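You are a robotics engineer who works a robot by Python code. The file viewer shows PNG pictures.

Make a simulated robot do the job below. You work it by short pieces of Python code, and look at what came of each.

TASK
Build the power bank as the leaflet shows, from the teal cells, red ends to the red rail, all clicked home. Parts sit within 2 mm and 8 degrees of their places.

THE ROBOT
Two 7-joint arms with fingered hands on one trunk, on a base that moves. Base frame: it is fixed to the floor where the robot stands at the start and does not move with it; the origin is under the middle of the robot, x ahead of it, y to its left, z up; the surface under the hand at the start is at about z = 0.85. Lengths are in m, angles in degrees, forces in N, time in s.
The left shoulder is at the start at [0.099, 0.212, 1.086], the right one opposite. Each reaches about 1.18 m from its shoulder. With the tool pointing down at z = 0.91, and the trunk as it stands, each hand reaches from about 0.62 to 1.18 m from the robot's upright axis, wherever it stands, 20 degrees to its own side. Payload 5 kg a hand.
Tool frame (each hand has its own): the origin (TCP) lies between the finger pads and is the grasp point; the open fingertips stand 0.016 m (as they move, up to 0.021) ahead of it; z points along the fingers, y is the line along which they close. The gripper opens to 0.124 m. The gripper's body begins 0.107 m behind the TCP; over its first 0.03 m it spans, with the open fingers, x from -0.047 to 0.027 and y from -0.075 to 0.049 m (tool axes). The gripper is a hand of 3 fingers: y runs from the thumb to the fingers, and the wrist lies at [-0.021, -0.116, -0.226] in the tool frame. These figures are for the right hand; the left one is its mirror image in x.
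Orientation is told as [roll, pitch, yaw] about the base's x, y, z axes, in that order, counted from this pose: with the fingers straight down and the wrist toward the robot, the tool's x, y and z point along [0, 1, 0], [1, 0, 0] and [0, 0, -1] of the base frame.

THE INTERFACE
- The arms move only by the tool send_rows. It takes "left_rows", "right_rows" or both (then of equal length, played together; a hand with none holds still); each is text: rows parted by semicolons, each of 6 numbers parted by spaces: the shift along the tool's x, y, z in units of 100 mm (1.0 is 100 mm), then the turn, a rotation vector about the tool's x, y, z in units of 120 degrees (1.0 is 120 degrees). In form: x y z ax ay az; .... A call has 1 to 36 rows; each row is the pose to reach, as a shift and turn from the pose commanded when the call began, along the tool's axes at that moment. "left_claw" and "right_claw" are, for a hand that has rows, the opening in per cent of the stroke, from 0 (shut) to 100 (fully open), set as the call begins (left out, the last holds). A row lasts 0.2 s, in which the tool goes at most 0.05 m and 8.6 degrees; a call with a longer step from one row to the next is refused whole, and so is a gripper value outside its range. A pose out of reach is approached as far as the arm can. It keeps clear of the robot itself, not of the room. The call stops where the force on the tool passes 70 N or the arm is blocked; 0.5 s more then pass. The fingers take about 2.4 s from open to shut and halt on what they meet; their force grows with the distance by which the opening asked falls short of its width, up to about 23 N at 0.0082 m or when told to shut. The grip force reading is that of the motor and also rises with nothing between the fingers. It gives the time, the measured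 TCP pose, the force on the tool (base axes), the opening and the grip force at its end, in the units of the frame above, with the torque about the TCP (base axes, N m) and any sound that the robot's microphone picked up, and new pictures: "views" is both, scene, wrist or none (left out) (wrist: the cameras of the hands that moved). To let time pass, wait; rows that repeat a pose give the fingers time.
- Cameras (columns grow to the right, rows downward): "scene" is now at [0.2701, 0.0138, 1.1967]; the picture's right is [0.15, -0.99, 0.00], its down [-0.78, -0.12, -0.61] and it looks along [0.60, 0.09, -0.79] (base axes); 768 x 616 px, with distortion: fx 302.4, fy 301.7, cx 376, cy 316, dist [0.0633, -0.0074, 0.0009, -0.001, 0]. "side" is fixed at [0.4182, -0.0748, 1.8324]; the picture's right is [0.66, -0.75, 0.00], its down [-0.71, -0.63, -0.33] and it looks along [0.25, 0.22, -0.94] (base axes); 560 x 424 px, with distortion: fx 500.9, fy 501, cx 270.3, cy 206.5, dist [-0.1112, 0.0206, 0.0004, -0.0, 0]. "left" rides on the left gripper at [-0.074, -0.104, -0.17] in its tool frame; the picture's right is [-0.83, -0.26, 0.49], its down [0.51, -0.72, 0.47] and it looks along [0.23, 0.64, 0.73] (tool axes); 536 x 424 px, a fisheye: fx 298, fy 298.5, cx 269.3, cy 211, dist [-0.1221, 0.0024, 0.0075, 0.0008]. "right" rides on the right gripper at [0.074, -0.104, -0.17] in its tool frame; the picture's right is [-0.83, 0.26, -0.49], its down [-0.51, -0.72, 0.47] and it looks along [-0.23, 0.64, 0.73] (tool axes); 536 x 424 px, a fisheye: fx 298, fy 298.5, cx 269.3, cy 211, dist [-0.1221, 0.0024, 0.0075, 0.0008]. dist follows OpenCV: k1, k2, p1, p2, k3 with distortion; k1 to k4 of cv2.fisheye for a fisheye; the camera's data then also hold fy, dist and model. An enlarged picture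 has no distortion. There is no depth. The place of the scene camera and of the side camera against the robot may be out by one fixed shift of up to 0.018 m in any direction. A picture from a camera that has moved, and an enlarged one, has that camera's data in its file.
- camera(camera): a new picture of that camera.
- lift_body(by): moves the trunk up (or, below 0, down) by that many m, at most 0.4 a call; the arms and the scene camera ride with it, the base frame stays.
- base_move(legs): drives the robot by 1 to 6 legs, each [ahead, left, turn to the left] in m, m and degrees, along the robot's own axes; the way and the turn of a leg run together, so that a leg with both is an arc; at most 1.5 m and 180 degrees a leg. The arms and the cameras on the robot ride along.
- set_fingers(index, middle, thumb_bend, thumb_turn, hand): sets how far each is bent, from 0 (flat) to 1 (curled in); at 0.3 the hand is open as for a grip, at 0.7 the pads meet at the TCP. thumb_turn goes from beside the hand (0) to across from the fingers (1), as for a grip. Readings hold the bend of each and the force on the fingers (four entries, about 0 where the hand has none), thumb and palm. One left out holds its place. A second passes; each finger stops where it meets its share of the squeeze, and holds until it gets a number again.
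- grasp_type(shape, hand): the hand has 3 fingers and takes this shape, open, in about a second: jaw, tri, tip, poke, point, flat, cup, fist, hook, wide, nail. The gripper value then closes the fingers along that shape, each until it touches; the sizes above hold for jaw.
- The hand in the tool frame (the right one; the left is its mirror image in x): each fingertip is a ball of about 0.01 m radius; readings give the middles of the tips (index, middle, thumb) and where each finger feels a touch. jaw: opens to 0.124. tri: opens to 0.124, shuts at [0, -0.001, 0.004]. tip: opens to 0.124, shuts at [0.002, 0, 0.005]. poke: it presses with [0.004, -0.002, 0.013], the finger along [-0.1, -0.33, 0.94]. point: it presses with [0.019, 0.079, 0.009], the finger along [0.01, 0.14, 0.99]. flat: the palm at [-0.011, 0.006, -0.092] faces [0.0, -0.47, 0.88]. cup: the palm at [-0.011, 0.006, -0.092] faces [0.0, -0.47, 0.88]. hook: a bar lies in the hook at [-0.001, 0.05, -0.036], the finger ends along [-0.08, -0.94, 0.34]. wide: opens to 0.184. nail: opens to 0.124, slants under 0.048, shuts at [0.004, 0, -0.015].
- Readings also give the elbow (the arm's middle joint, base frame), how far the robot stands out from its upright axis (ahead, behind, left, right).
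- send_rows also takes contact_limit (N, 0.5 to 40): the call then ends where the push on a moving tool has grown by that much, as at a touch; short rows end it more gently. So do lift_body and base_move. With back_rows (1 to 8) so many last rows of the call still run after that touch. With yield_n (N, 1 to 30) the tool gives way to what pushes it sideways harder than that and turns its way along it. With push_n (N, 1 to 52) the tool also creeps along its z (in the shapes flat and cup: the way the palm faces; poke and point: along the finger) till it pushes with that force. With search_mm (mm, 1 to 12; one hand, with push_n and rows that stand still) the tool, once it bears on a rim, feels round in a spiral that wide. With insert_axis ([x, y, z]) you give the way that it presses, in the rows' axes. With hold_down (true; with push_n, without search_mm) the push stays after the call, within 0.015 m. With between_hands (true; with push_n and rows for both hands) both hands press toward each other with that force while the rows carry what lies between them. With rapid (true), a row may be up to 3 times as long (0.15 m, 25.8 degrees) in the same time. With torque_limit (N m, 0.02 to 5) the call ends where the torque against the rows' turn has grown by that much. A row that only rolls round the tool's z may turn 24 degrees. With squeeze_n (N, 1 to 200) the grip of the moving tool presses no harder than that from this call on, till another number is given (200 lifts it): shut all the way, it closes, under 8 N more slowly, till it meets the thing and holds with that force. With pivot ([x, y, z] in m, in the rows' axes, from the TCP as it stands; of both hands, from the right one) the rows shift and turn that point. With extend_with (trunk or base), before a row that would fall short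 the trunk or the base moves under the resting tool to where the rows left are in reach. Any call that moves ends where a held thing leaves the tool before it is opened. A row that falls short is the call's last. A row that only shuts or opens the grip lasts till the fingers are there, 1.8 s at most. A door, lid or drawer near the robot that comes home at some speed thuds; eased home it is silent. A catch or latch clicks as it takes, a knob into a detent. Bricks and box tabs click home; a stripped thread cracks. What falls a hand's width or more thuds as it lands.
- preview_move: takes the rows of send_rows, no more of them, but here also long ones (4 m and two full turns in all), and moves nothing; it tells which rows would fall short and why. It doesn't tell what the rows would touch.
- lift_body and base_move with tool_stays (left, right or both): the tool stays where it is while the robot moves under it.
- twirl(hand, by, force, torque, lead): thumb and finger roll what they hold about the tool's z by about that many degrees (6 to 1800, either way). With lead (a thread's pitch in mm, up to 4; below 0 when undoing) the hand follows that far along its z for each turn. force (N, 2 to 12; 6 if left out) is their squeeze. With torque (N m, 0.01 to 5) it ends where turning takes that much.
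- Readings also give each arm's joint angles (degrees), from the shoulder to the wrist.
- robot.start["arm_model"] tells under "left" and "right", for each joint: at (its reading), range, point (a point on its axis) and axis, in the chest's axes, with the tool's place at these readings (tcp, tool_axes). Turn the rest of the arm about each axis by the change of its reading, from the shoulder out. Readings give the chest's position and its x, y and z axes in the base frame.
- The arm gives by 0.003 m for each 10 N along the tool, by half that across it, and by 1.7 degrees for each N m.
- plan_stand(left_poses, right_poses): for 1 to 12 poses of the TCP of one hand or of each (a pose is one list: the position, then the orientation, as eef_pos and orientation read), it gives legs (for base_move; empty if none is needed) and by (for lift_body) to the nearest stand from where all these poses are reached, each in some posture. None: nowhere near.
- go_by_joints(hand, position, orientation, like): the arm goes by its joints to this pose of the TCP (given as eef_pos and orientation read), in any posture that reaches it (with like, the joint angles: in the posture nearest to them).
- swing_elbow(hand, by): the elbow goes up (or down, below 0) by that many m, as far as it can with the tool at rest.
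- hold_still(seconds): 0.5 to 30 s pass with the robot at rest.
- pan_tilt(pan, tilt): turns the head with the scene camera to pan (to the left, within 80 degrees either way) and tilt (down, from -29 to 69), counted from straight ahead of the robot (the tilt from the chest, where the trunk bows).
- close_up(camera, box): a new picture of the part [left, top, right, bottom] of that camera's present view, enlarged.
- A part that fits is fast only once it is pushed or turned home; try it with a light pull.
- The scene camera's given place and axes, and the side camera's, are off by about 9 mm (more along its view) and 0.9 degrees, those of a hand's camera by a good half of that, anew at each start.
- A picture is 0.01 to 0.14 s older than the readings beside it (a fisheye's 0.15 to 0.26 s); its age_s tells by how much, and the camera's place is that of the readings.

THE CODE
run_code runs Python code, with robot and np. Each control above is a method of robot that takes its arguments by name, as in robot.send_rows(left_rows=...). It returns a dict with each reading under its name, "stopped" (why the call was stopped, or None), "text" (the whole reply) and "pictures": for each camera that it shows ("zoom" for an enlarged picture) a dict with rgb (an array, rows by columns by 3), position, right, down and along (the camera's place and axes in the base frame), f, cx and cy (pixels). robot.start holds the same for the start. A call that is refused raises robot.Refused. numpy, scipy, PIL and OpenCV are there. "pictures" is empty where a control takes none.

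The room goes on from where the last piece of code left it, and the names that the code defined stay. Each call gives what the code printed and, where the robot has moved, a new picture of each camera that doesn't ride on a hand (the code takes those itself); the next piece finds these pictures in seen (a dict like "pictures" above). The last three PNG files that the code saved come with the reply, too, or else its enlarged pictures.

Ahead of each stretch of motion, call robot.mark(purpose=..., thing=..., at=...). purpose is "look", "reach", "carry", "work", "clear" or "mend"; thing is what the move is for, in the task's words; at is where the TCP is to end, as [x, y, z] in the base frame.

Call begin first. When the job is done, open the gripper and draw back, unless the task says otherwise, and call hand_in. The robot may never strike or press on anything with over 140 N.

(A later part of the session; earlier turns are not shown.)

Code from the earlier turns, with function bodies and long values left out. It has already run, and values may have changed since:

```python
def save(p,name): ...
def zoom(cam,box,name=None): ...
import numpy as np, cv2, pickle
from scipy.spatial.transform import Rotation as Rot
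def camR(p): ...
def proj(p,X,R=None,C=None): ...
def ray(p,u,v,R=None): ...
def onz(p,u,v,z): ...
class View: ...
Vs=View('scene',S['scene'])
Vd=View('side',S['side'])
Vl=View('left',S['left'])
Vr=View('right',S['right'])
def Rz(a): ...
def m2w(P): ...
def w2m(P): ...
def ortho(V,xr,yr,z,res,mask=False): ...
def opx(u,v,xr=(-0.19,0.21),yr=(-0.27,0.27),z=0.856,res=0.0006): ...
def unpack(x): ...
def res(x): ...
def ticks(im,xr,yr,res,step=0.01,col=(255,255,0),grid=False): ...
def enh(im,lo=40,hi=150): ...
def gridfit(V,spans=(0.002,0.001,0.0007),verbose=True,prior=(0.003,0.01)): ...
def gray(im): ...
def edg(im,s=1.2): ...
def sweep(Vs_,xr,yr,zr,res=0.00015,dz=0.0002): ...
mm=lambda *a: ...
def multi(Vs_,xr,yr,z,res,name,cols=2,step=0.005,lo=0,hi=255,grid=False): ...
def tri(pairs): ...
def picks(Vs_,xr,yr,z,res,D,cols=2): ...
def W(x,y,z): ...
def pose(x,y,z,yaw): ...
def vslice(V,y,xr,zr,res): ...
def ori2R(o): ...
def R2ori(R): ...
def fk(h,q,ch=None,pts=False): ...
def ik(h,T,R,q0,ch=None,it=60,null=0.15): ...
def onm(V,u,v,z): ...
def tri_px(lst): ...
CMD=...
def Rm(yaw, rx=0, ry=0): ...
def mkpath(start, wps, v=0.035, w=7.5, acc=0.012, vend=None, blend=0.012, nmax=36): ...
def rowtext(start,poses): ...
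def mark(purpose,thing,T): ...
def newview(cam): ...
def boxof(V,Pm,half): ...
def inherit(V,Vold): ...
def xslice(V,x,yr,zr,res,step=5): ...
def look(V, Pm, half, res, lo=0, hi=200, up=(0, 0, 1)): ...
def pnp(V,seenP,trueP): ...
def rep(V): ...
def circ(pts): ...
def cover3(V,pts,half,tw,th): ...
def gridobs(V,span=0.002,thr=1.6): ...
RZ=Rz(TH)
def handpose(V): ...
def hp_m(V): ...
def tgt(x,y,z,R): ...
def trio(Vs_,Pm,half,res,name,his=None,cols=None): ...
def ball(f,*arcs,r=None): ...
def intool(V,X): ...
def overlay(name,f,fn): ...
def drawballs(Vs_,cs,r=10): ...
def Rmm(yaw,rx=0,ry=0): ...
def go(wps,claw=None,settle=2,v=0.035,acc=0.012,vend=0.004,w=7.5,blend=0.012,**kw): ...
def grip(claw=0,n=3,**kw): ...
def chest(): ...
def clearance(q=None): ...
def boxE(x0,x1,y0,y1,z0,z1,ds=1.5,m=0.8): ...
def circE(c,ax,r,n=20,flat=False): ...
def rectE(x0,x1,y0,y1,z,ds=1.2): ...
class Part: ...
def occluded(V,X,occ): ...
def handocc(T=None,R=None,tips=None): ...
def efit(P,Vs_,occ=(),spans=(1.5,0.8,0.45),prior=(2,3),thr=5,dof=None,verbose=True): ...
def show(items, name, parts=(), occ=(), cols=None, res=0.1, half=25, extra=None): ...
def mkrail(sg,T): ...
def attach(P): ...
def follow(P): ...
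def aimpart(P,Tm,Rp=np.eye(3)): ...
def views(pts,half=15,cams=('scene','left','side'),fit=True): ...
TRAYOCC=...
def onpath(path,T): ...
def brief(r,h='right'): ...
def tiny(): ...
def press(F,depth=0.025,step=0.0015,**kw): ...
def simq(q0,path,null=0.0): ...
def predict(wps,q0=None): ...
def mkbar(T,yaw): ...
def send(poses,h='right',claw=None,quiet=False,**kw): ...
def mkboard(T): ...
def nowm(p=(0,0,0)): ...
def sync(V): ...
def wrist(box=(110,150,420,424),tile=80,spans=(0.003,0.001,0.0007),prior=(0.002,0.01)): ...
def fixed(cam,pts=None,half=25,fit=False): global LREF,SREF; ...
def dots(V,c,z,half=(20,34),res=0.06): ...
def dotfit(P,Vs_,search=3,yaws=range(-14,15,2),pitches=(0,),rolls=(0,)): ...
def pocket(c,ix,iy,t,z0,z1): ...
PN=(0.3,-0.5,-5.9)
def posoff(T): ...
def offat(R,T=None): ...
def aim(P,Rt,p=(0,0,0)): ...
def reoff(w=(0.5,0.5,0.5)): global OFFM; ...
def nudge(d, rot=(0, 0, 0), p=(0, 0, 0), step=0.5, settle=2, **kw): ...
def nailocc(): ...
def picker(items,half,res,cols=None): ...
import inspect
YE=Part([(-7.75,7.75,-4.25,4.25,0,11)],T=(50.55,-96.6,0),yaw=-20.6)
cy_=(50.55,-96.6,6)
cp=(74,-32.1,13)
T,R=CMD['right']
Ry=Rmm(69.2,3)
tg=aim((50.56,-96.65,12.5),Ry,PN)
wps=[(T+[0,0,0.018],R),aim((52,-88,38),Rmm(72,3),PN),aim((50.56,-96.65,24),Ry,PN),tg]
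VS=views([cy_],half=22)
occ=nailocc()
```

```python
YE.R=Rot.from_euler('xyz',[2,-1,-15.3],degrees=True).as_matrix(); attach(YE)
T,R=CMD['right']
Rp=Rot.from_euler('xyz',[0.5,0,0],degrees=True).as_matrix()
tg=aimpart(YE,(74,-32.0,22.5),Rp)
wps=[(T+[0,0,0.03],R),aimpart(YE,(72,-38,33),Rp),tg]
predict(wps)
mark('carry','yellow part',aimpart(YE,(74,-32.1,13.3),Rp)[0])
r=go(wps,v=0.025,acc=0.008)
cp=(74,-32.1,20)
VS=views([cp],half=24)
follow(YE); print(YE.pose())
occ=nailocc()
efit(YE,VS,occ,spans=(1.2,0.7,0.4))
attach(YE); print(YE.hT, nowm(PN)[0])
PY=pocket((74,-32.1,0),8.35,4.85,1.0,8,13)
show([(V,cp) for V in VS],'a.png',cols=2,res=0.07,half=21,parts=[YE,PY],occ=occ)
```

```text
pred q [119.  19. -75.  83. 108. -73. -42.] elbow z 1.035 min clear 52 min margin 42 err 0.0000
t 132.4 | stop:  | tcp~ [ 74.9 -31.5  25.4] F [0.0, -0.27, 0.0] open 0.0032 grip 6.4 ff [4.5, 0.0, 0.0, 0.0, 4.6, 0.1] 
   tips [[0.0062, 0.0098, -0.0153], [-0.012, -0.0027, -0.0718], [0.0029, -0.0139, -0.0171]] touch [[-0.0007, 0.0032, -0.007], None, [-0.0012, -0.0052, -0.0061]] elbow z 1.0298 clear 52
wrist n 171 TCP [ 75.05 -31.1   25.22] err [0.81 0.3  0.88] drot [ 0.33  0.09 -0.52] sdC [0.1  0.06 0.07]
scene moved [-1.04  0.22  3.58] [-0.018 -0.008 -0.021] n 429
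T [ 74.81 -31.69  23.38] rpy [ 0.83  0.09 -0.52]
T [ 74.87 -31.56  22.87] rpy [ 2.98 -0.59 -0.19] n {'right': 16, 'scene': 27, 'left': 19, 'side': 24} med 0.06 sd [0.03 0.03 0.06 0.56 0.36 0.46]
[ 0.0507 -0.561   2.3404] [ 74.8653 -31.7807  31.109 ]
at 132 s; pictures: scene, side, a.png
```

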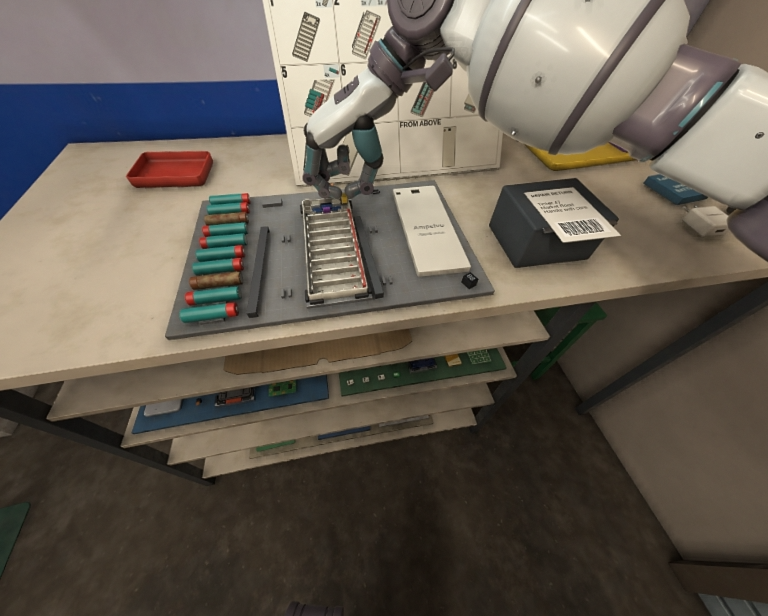

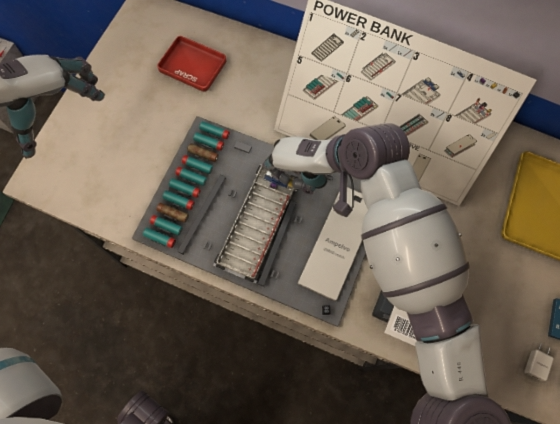

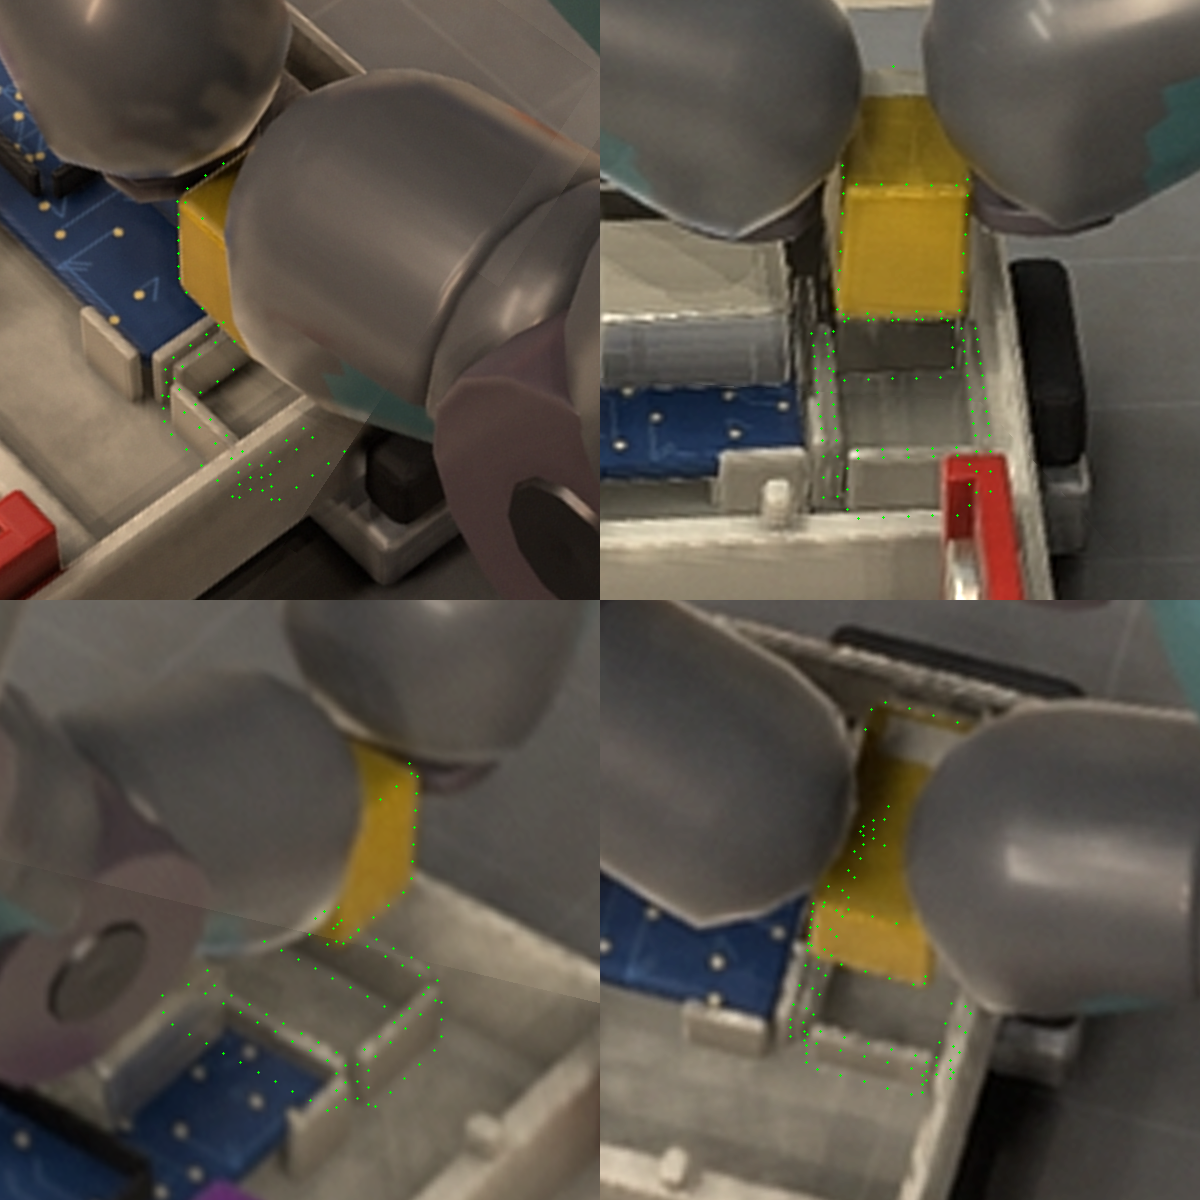

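```python
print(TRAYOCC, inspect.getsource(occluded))
cq=(68,-32.1,13)
items=[(V,cq) for V in VS]
show(items,'a.png',cols=2,res=0.035,half=11)
fp=picker(items,11,0.035,cols=2)
```

```text
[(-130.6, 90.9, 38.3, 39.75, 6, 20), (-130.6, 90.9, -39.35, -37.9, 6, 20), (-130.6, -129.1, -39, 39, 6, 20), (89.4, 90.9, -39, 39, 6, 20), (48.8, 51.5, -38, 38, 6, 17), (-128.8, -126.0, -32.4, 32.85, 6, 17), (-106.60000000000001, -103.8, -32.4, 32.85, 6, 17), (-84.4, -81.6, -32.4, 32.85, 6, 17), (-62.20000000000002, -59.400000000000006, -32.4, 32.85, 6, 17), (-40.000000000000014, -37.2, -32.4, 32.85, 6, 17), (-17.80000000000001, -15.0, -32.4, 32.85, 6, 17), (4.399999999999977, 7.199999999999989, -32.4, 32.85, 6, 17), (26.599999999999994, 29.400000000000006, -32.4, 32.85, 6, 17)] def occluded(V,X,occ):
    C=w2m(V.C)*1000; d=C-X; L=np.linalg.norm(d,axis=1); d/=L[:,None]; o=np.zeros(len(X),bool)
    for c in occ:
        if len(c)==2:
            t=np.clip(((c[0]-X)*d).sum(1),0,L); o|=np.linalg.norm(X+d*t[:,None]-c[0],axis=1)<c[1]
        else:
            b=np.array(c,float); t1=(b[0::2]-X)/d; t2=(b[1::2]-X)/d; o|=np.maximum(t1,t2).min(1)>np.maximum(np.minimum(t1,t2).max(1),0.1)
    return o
at 132 s; pictures: a.png
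```

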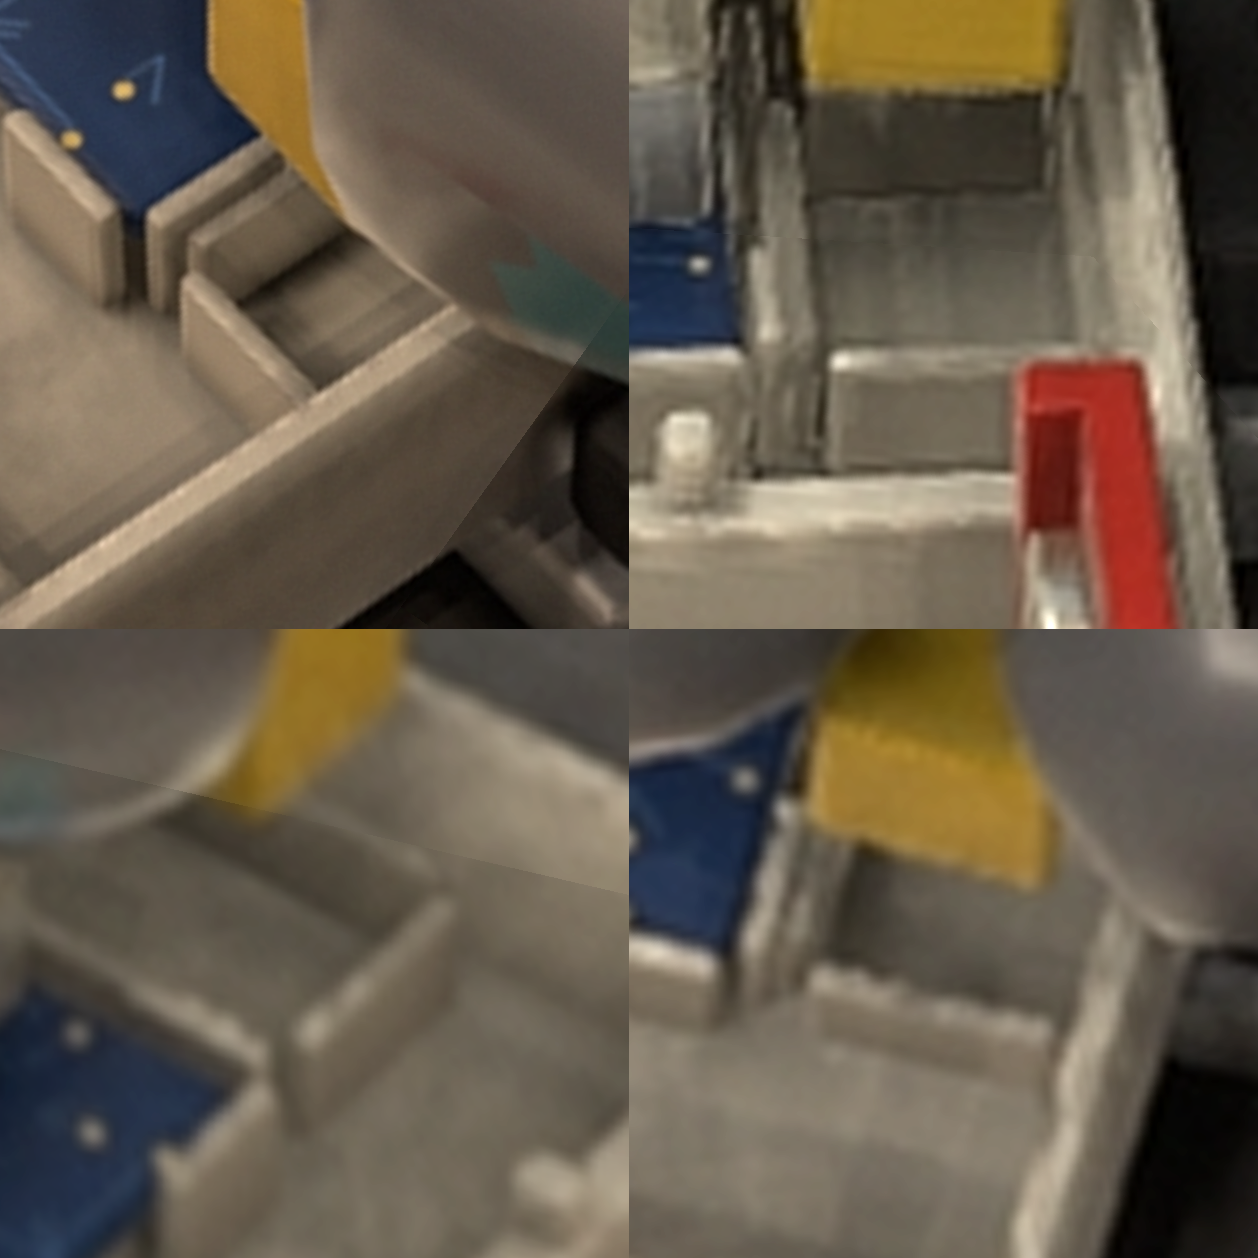

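```python
print('near wall top left', fp((192,280),(836,357),(303,1042),(817,970)))
print('near wall top right', fp((447,902),(1048,1020)))
print('left wall near end top', fp.on(2,13,(198,240)))
print('far wall foot', fp.on(2,8,(815,198)),fp.on(2,8,(1040,188)))
print('left wall foot', fp.on(2,8,(240,298)),fp.on(2,8,(345,235)))
print('right wall foot', fp.on(2,8,(370,948)),fp.on(2,8,(170,828)))
print('yellow bottom', fp((211,70),(810,88),(255,820),(808,828)))
```

```text
near wall top left (array([ 65.68, -28.17,  12.84]), np.float64(0.2))
near wall top right (array([ 65.85, -36.5 ,  13.08]), np.float64(0.34))
left wall near end top [ 66.75 -27.09  13.  ]
far wall foot [ 83.46 -28.45   8.  ] [ 83.62 -36.57   8.  ]
left wall foot [ 68.39 -27.32   8.  ] [ 73.06 -27.54   8.  ]
right wall foot [ 69.29 -37.09   8.  ] [ 78.62 -37.65   8.  ]
yellow bottom (array([ 67.1 , -27.47,  23.21]), np.float64(0.15))
at 132 s; pictures: none, as the robot has not moved
```

```python
print(fp.on(2,13,(1075,97)),fp.on(2,13,(425,857)))
occ2=nailocc()+list(TRAYOCC)+[(66.5,83,-36,-27,22.8,34),(74.4,86.4,-24,-11,12,19.5),(64,89,-26.2,-24.5,8,14),(-129,48.6,-38,-33.7,8,24)]
for ix,iy,t in [(8.35,4.85,1.0),(8.35,4.85,0.8),(8.25,4.75,1.0),(8.5,5.0,0.8)]:
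    PY=pocket((74.4,-32.3,0),ix,iy,t,8,13); efit(PY,VS,occ2,spans=(0.5,0.35),dof=(1,1,1,0,0,0))
PY0=pocket((74.2,-32.2,0),8.35,4.85,1.0,8,13); efit(PY0,[Vs,Vd,Vl,Vr],list(TRAYOCC),spans=(0.5,0.35),dof=(1,1,0,0,0,0))
PY=pocket((74.4,-32.3,0),8.35,4.85,1.0,8,13)
show([(V,(74,-32,13)) for V in VS],'a.png',cols=2,res=0.04,half=13,parts=[PY],occ=occ2)
```

```text
[ 81.8  -37.68  13.  ] [ 67.47 -37.87  13.  ]
T [ 74.47 -32.3   -0.05] rpy [0. 0. 0.] n {'right': 25, 'scene': 59, 'left': 40, 'side': 39} med 0.13 sd [0.04 0.03 0.06 3.   3.   3.  ]
T [ 74.32 -32.34   0.12] rpy [0. 0. 0.] n {'right': 25, 'scene': 61, 'left': 40, 'side': 41} med 0.11 sd [0.04 0.02 0.07 3.   3.   3.  ]
T [ 74.35 -32.26  -0.04] rpy [0. 0. 0.] n {'right': 25, 'scene': 64, 'left': 39, 'side': 42} med 0.14 sd [0.04 0.03 0.06 3.   3.   3.  ]
T [ 74.51 -32.44   0.03] rpy [0. 0. 0.] n {'right': 25, 'scene': 60, 'left': 37, 'side': 35} med 0.10 sd [0.04 0.03 0.05 3.   3.   3.  ]
T [ 74.08 -32.13   0.  ] rpy [0. 0. 0.] n {'scene': 74, 'side': 94, 'left': 92, 'right': 58} med 0.11 sd [0.02 0.02 2.   3.   3.   3.  ]
at 132 s; pictures: a.png
```

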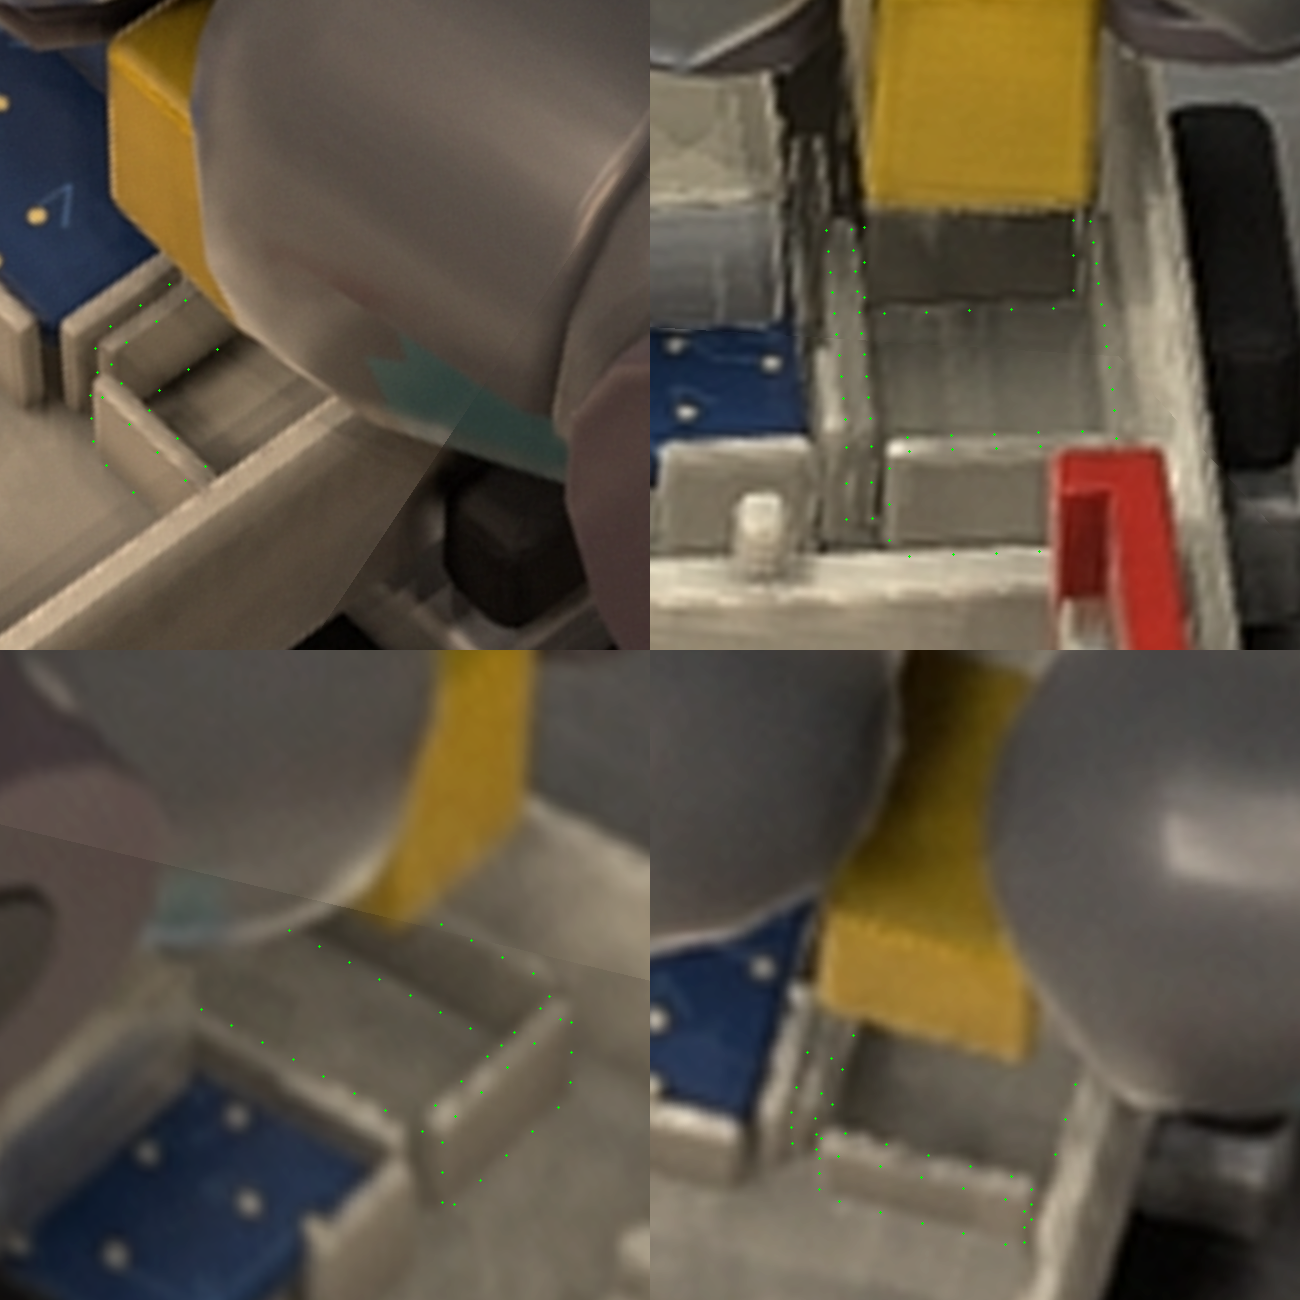

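```python
r=nudge((-0.4,-0.55,-8.0),rot=(-2.3,0.3,0.2),p=YE.hT,step=2.0,contact_limit=2.0)
cp=(74.4,-32.3,17)
VS=views([cp],half=20)
follow(YE); print(YE.pose())
occ=nailocc()+list(TRAYOCC)+[(74.4,86.4,-24,-11,12,19.5),(-129,48.6,-38,-33.7,8,24)]
efit(YE,VS,occ,spans=(0.8,0.5,0.35))
attach(YE); print(YE.hT, nowm(PN)[0])
show([(V,cp) for V in VS],'a.png',cols=2,res=0.05,half=15,parts=[YE],occ=occ)
```

```text
t 134.0 | stop:  | tcp~ [ 72.4 -32.   17. ] F [0.02, 0.25, -0.05] open 0.0032 grip 5.6 ff [4.5, 0.1, 0.0, 0.0, 4.6, 0.0] 
   tips [[0.0062, 0.0098, -0.0153], [-0.012, -0.0027, -0.0718], [0.0029, -0.0139, -0.0171]] touch [[0.0005, 0.0029, -0.0069], None, [-0.0006, -0.0061, -0.0054]] elbow z 1.0323 clear 53
wrist n 148 TCP [ 73.13 -32.26  16.49] err [-0.71 -0.41  0.15] drot [ 0.13  0.11 -0.39] sdC [0.1  0.07 0.07]
T [ 72.94 -32.83  14.16] rpy [ 0.49 -0.26  0.17]
T [ 73.07 -32.66  14.09] rpy [-0.26  0.27  0.12] n {'right': 13, 'scene': 27, 'left': 18, 'side': 23} med 0.11 sd [0.04 0.04 0.07 0.56 0.42 0.39]
[-0.0588 -0.3789  2.4059] [ 72.9875 -32.6907  22.4039]
at 134 s; pictures: scene, side, a.png
```

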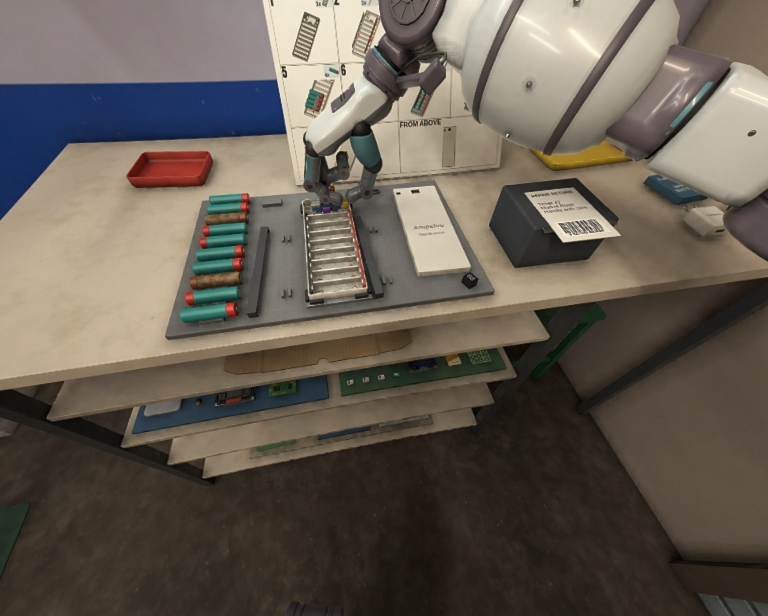

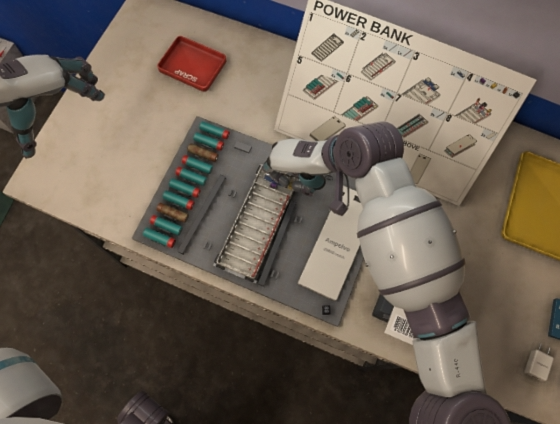

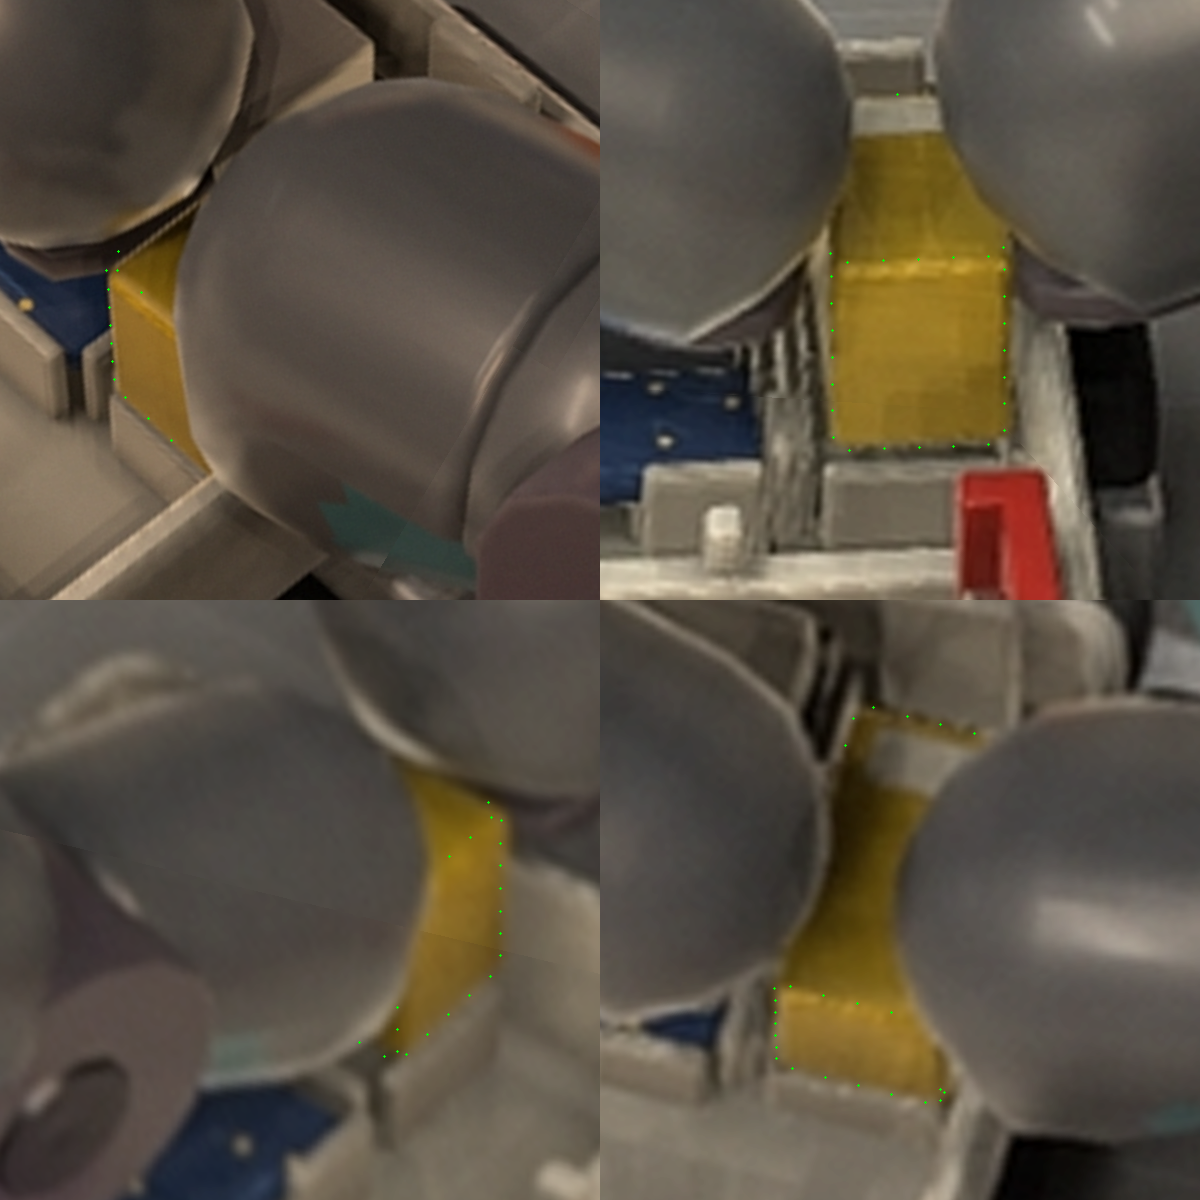

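```python
r=nudge((0.95,0.25,-0.4),step=0.6,contact_limit=2.0)
VS=views([cp],half=20)
follow(YE); print(YE.pose())
occ=nailocc()+list(TRAYOCC)+[(74.4,86.4,-24,-11,12,19.5),(-129,48.6,-38,-33.7,8,24)]
efit(YE,VS,occ,spans=(0.6,0.4,0.35))
attach(YE); print(YE.hT, nowm(PN)[0])
show([(V,cp) for V in VS],'a.png',cols=2,res=0.05,half=15,parts=[YE],occ=occ)
```

```text
t 135.2 | stop:  | tcp~ [ 73.2 -32.9  16.7] F [0.39, -0.36, -0.07] open 0.0032 grip 6.3 ff [4.6, 0.0, 0.1, 0.0, 4.4, 0.0] 
   tips [[0.0062, 0.0098, -0.0153], [-0.012, -0.0027, -0.0718], [0.0029, -0.0139, -0.0171]] touch [[-0.0007, 0.0025, -0.0072], None, [-0.0014, -0.0061, -0.0065]] elbow z 1.0323 clear 52
wrist n 149 TCP [ 74.14 -32.36  16.67] err [-0.66 -0.77  0.72] drot [ 0.14  0.09 -0.35] sdC [0.1  0.07 0.07]
T [ 74.08 -32.76  14.26] rpy [-0.25  0.26  0.16]
T [ 74.03 -32.88  14.13] rpy [-0.89  0.8   0.3 ] n {'right': 14, 'scene': 25, 'left': 18, 'side': 24} med 0.08 sd [0.04 0.04 0.08 0.62 0.41 0.48]
[-0.0261 -0.4947  2.5448] [ 73.9917 -32.792   22.5789]
at 135 s; pictures: scene, side, a.png
```

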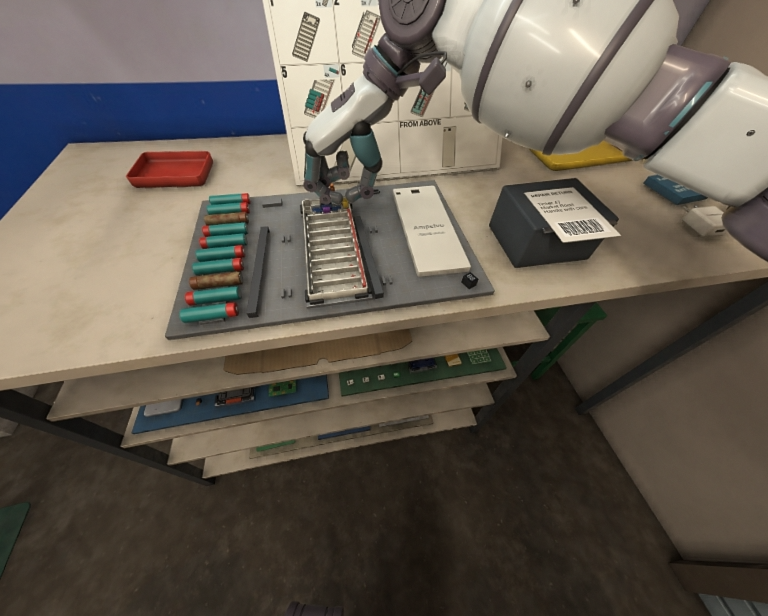

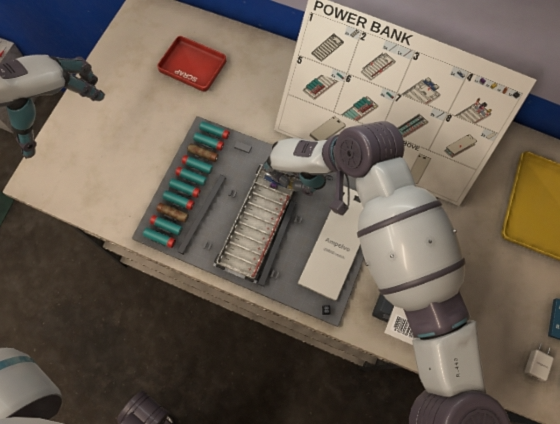

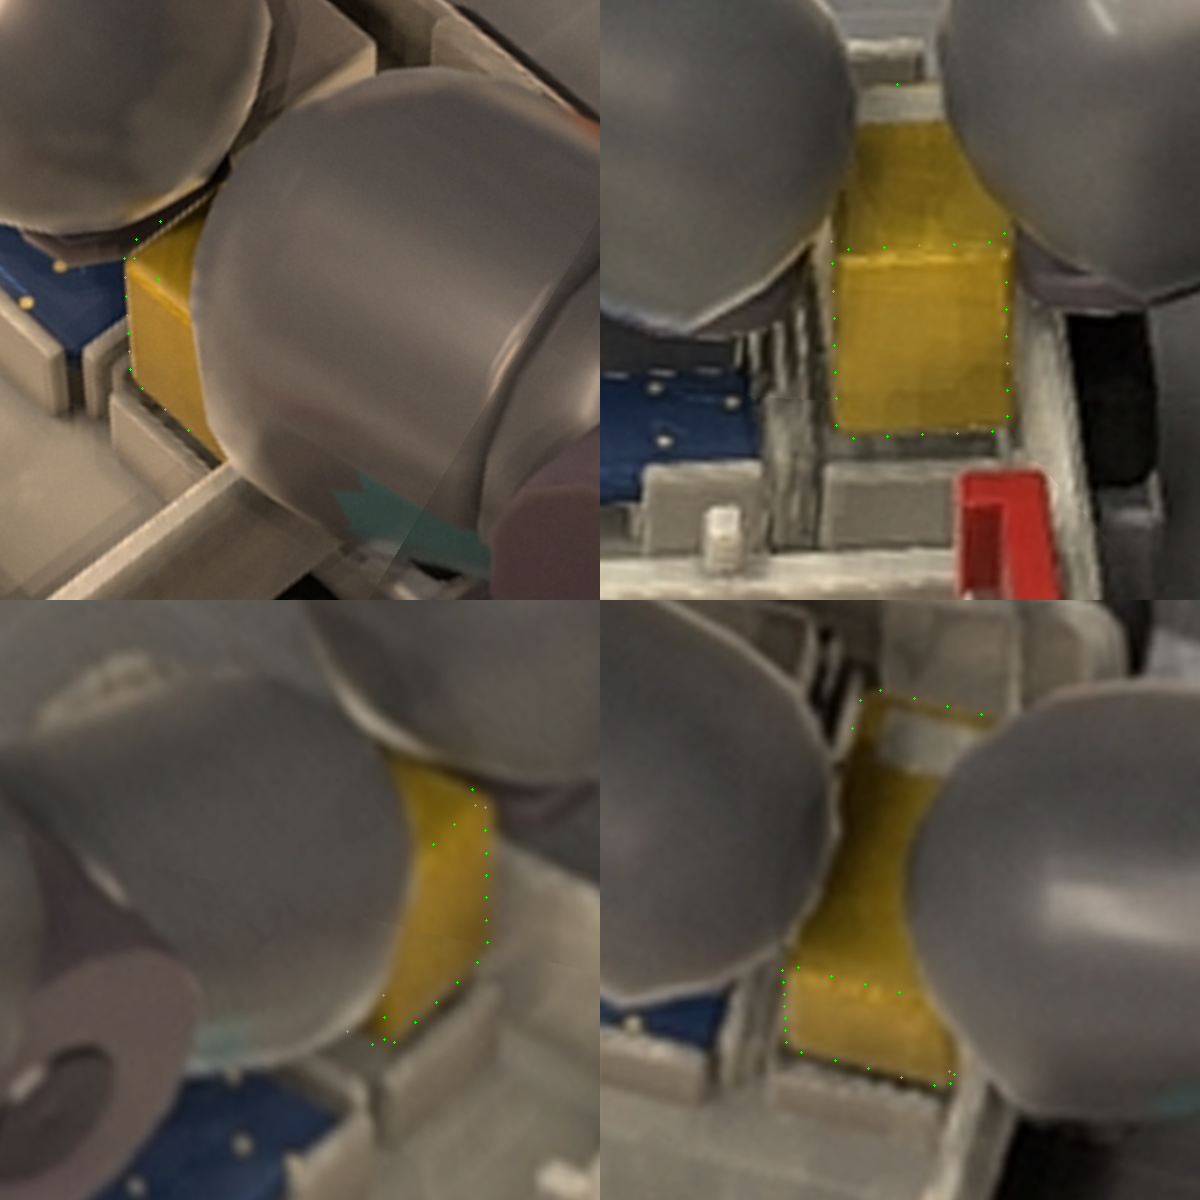

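```python
T,R=CMD['right']; d=RZ@np.array([0.3,0.5,0])/1000
p=[(T+d+[0,0,-0.0002],R)]+[(T+d+[0,0,-0.0002-0.0006*k],R) for k in range(1,8)]
r=send(p,contact_limit=2.0)
VS=views([cp],half=20)
follow(YE); print(YE.pose())
occ=nailocc()+list(TRAYOCC)+[(74.4,86.4,-24,-11,12,19.5),(-129,48.6,-38,-33.7,8,24),(65,66.1,-36.6,-28,8,13)]
efit(YE,VS,occ,spans=(0.6,0.4,0.35))
attach(YE); print(YE.hT, nowm(PN)[0])
show([(V,cp) for V in VS],'a.png',cols=2,res=0.05,half=15,parts=[YE],occ=occ)
```

```text
t 137.4 | stop: stopped in row 8 (right hand): the force on the tool changed by as much as was asked; the commanded pose now lies on the row's line, as far along as t | tcp~ [ 74.9 -32.5  15.1] F [-0.3, 0.3, 0.2] open 0.0035 grip 6.0 ff [4.8, 0.0, 0.0, 0.0, 5.6, 0.0] 
   tips [[0.0062, 0.0113, -0.0157], [-0.012, -0.0027, -0.0718], [0.0029, -0.0139, -0.0171]] touch [[-0.0002, 0.0037, -0.0067], None, [-0.0021, -0.0059, -0.0061]] elbow z 1.0341 clear 51
wrist n 146 TCP [ 74.97 -32.03  14.15] err [ 0.17 -0.44 -1.79] drot [ 0.12  0.11 -0.36] sdC [0.14 0.08 0.09]
T [ 74.86 -32.54  11.62] rpy [-0.91  0.82  0.29]
T [ 74.27 -32.59  11.26] rpy [-0.93  4.08  0.23] n {'right': 12, 'scene': 22, 'left': 16, 'side': 24} med 0.11 sd [0.06 0.03 0.1  0.59 0.58 0.35]
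[ 0.5439 -0.6     2.9237] [ 74.8237 -32.4571  20.0665]
at 137 s; pictures: scene, side, a.png
```

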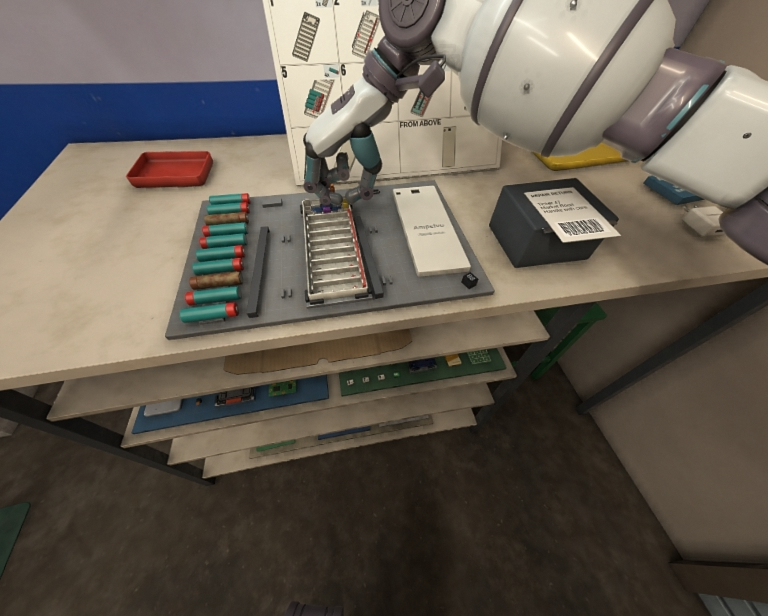

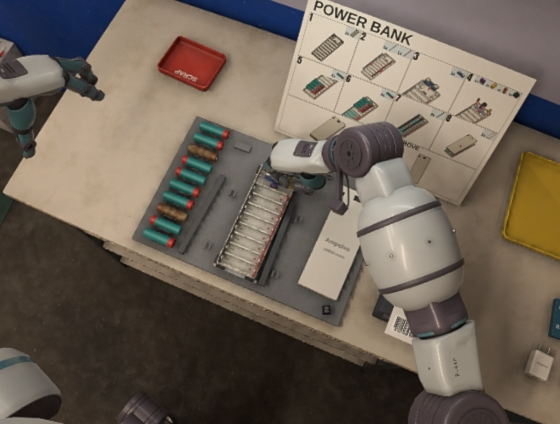

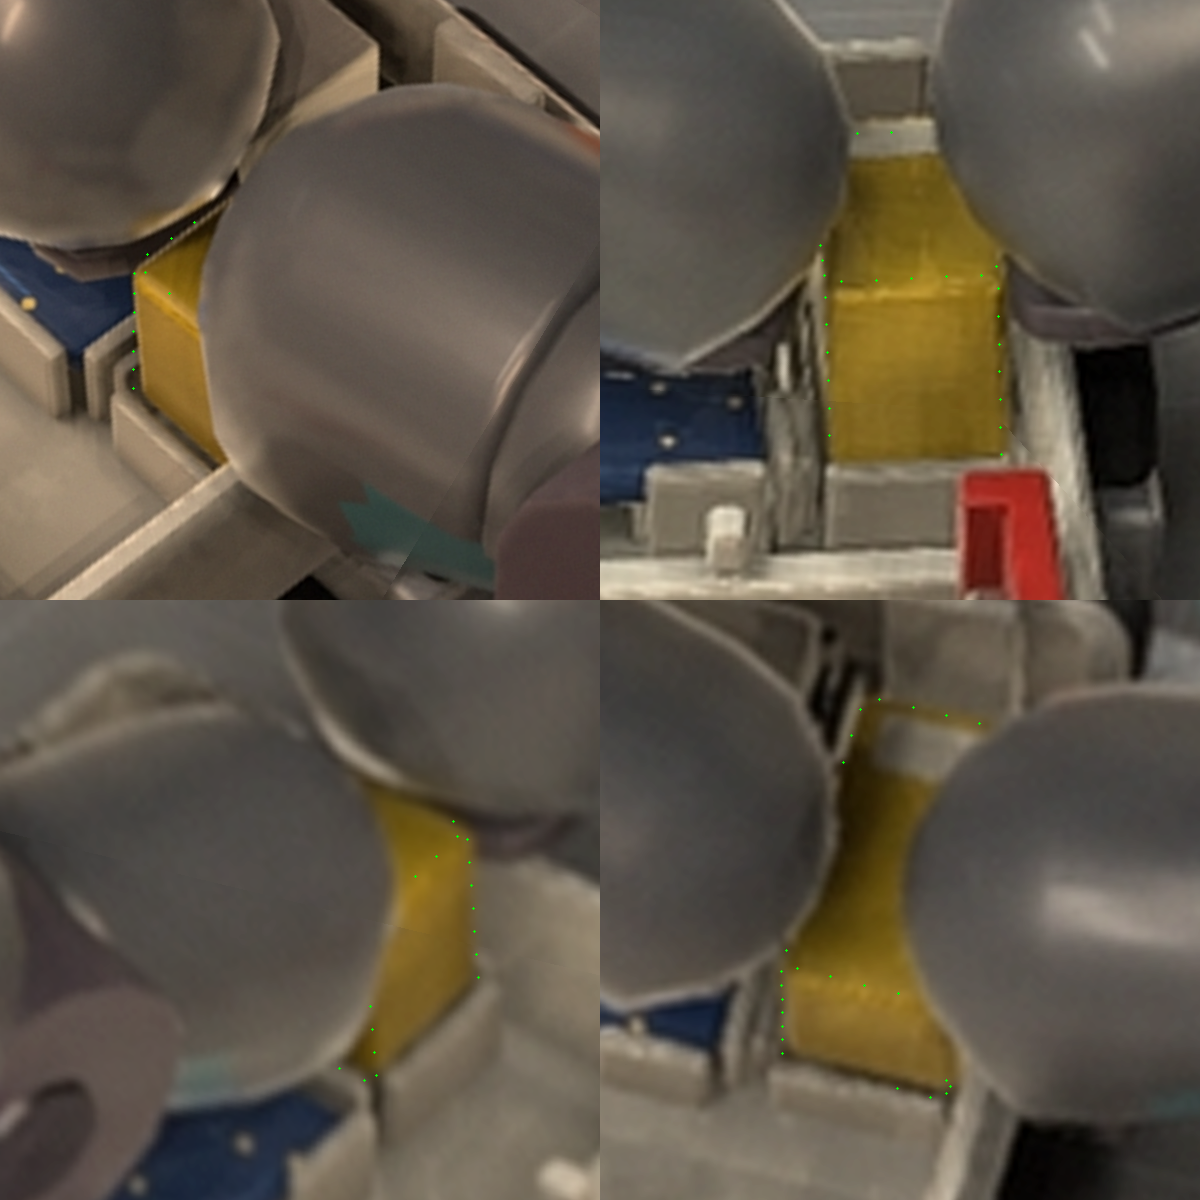

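```python
reoff((0.3,0.3,1))
T,R=CMD['right']
mark('clear','yellow part',T+[0,0,0.012])
p=[(T+[0,0,z/1000],R) for z in (0.2,0.8,2,5,9,12,12,12)]
r=send(p,claw=8)
VS=views([cp],half=20)
YE.T=np.array([74.4,-32.3,8.0]); YE.R=np.eye(3)
occ=nailocc()+list(TRAYOCC)+[(74.4,86.4,-24,-11,12,19.5),(-129,48.6,-38,-33.7,8,24),(65,66.1,-36.6,-28,8,13),(66,82,-27.4,-25,8,13.5)]
efit(YE,VS,occ,spans=(1.0,0.6,0.35),dof=(1,1,1,0,0,1))
show([(V,cp) for V in VS],'a.png',cols=2,res=0.05,half=15,parts=[YE],occ=occ)
```

```text
t 139.7 | stop:  | tcp~ [ 73.8 -32.1  25.1] F [-0.14, -0.39, -0.19] open 0.0106 grip 0.0 ff [0.0, 0.0, 0.1, 0.0, 0.0, 0.0] 
   tips [[0.0053, 0.0155, -0.0144], [-0.0118, -0.0048, -0.0569], [0.0028, -0.0161, -0.0173]] touch None elbow z 1.0352 clear 58
wrist n 166 TCP [ 74.39 -31.5   25.38] err [-0.67 -0.12 -0.78] drot [ 0.11  0.08 -0.35] sdC [0.08 0.06 0.05]
T [ 74.62 -32.5    7.75] rpy [0.   0.   1.57] n {'right': 12, 'scene': 36, 'left': 26, 'side': 28} med 0.10 sd [0.04 0.03 0.06 3.   3.   0.39]
at 140 s; pictures: scene, side, a.png
```

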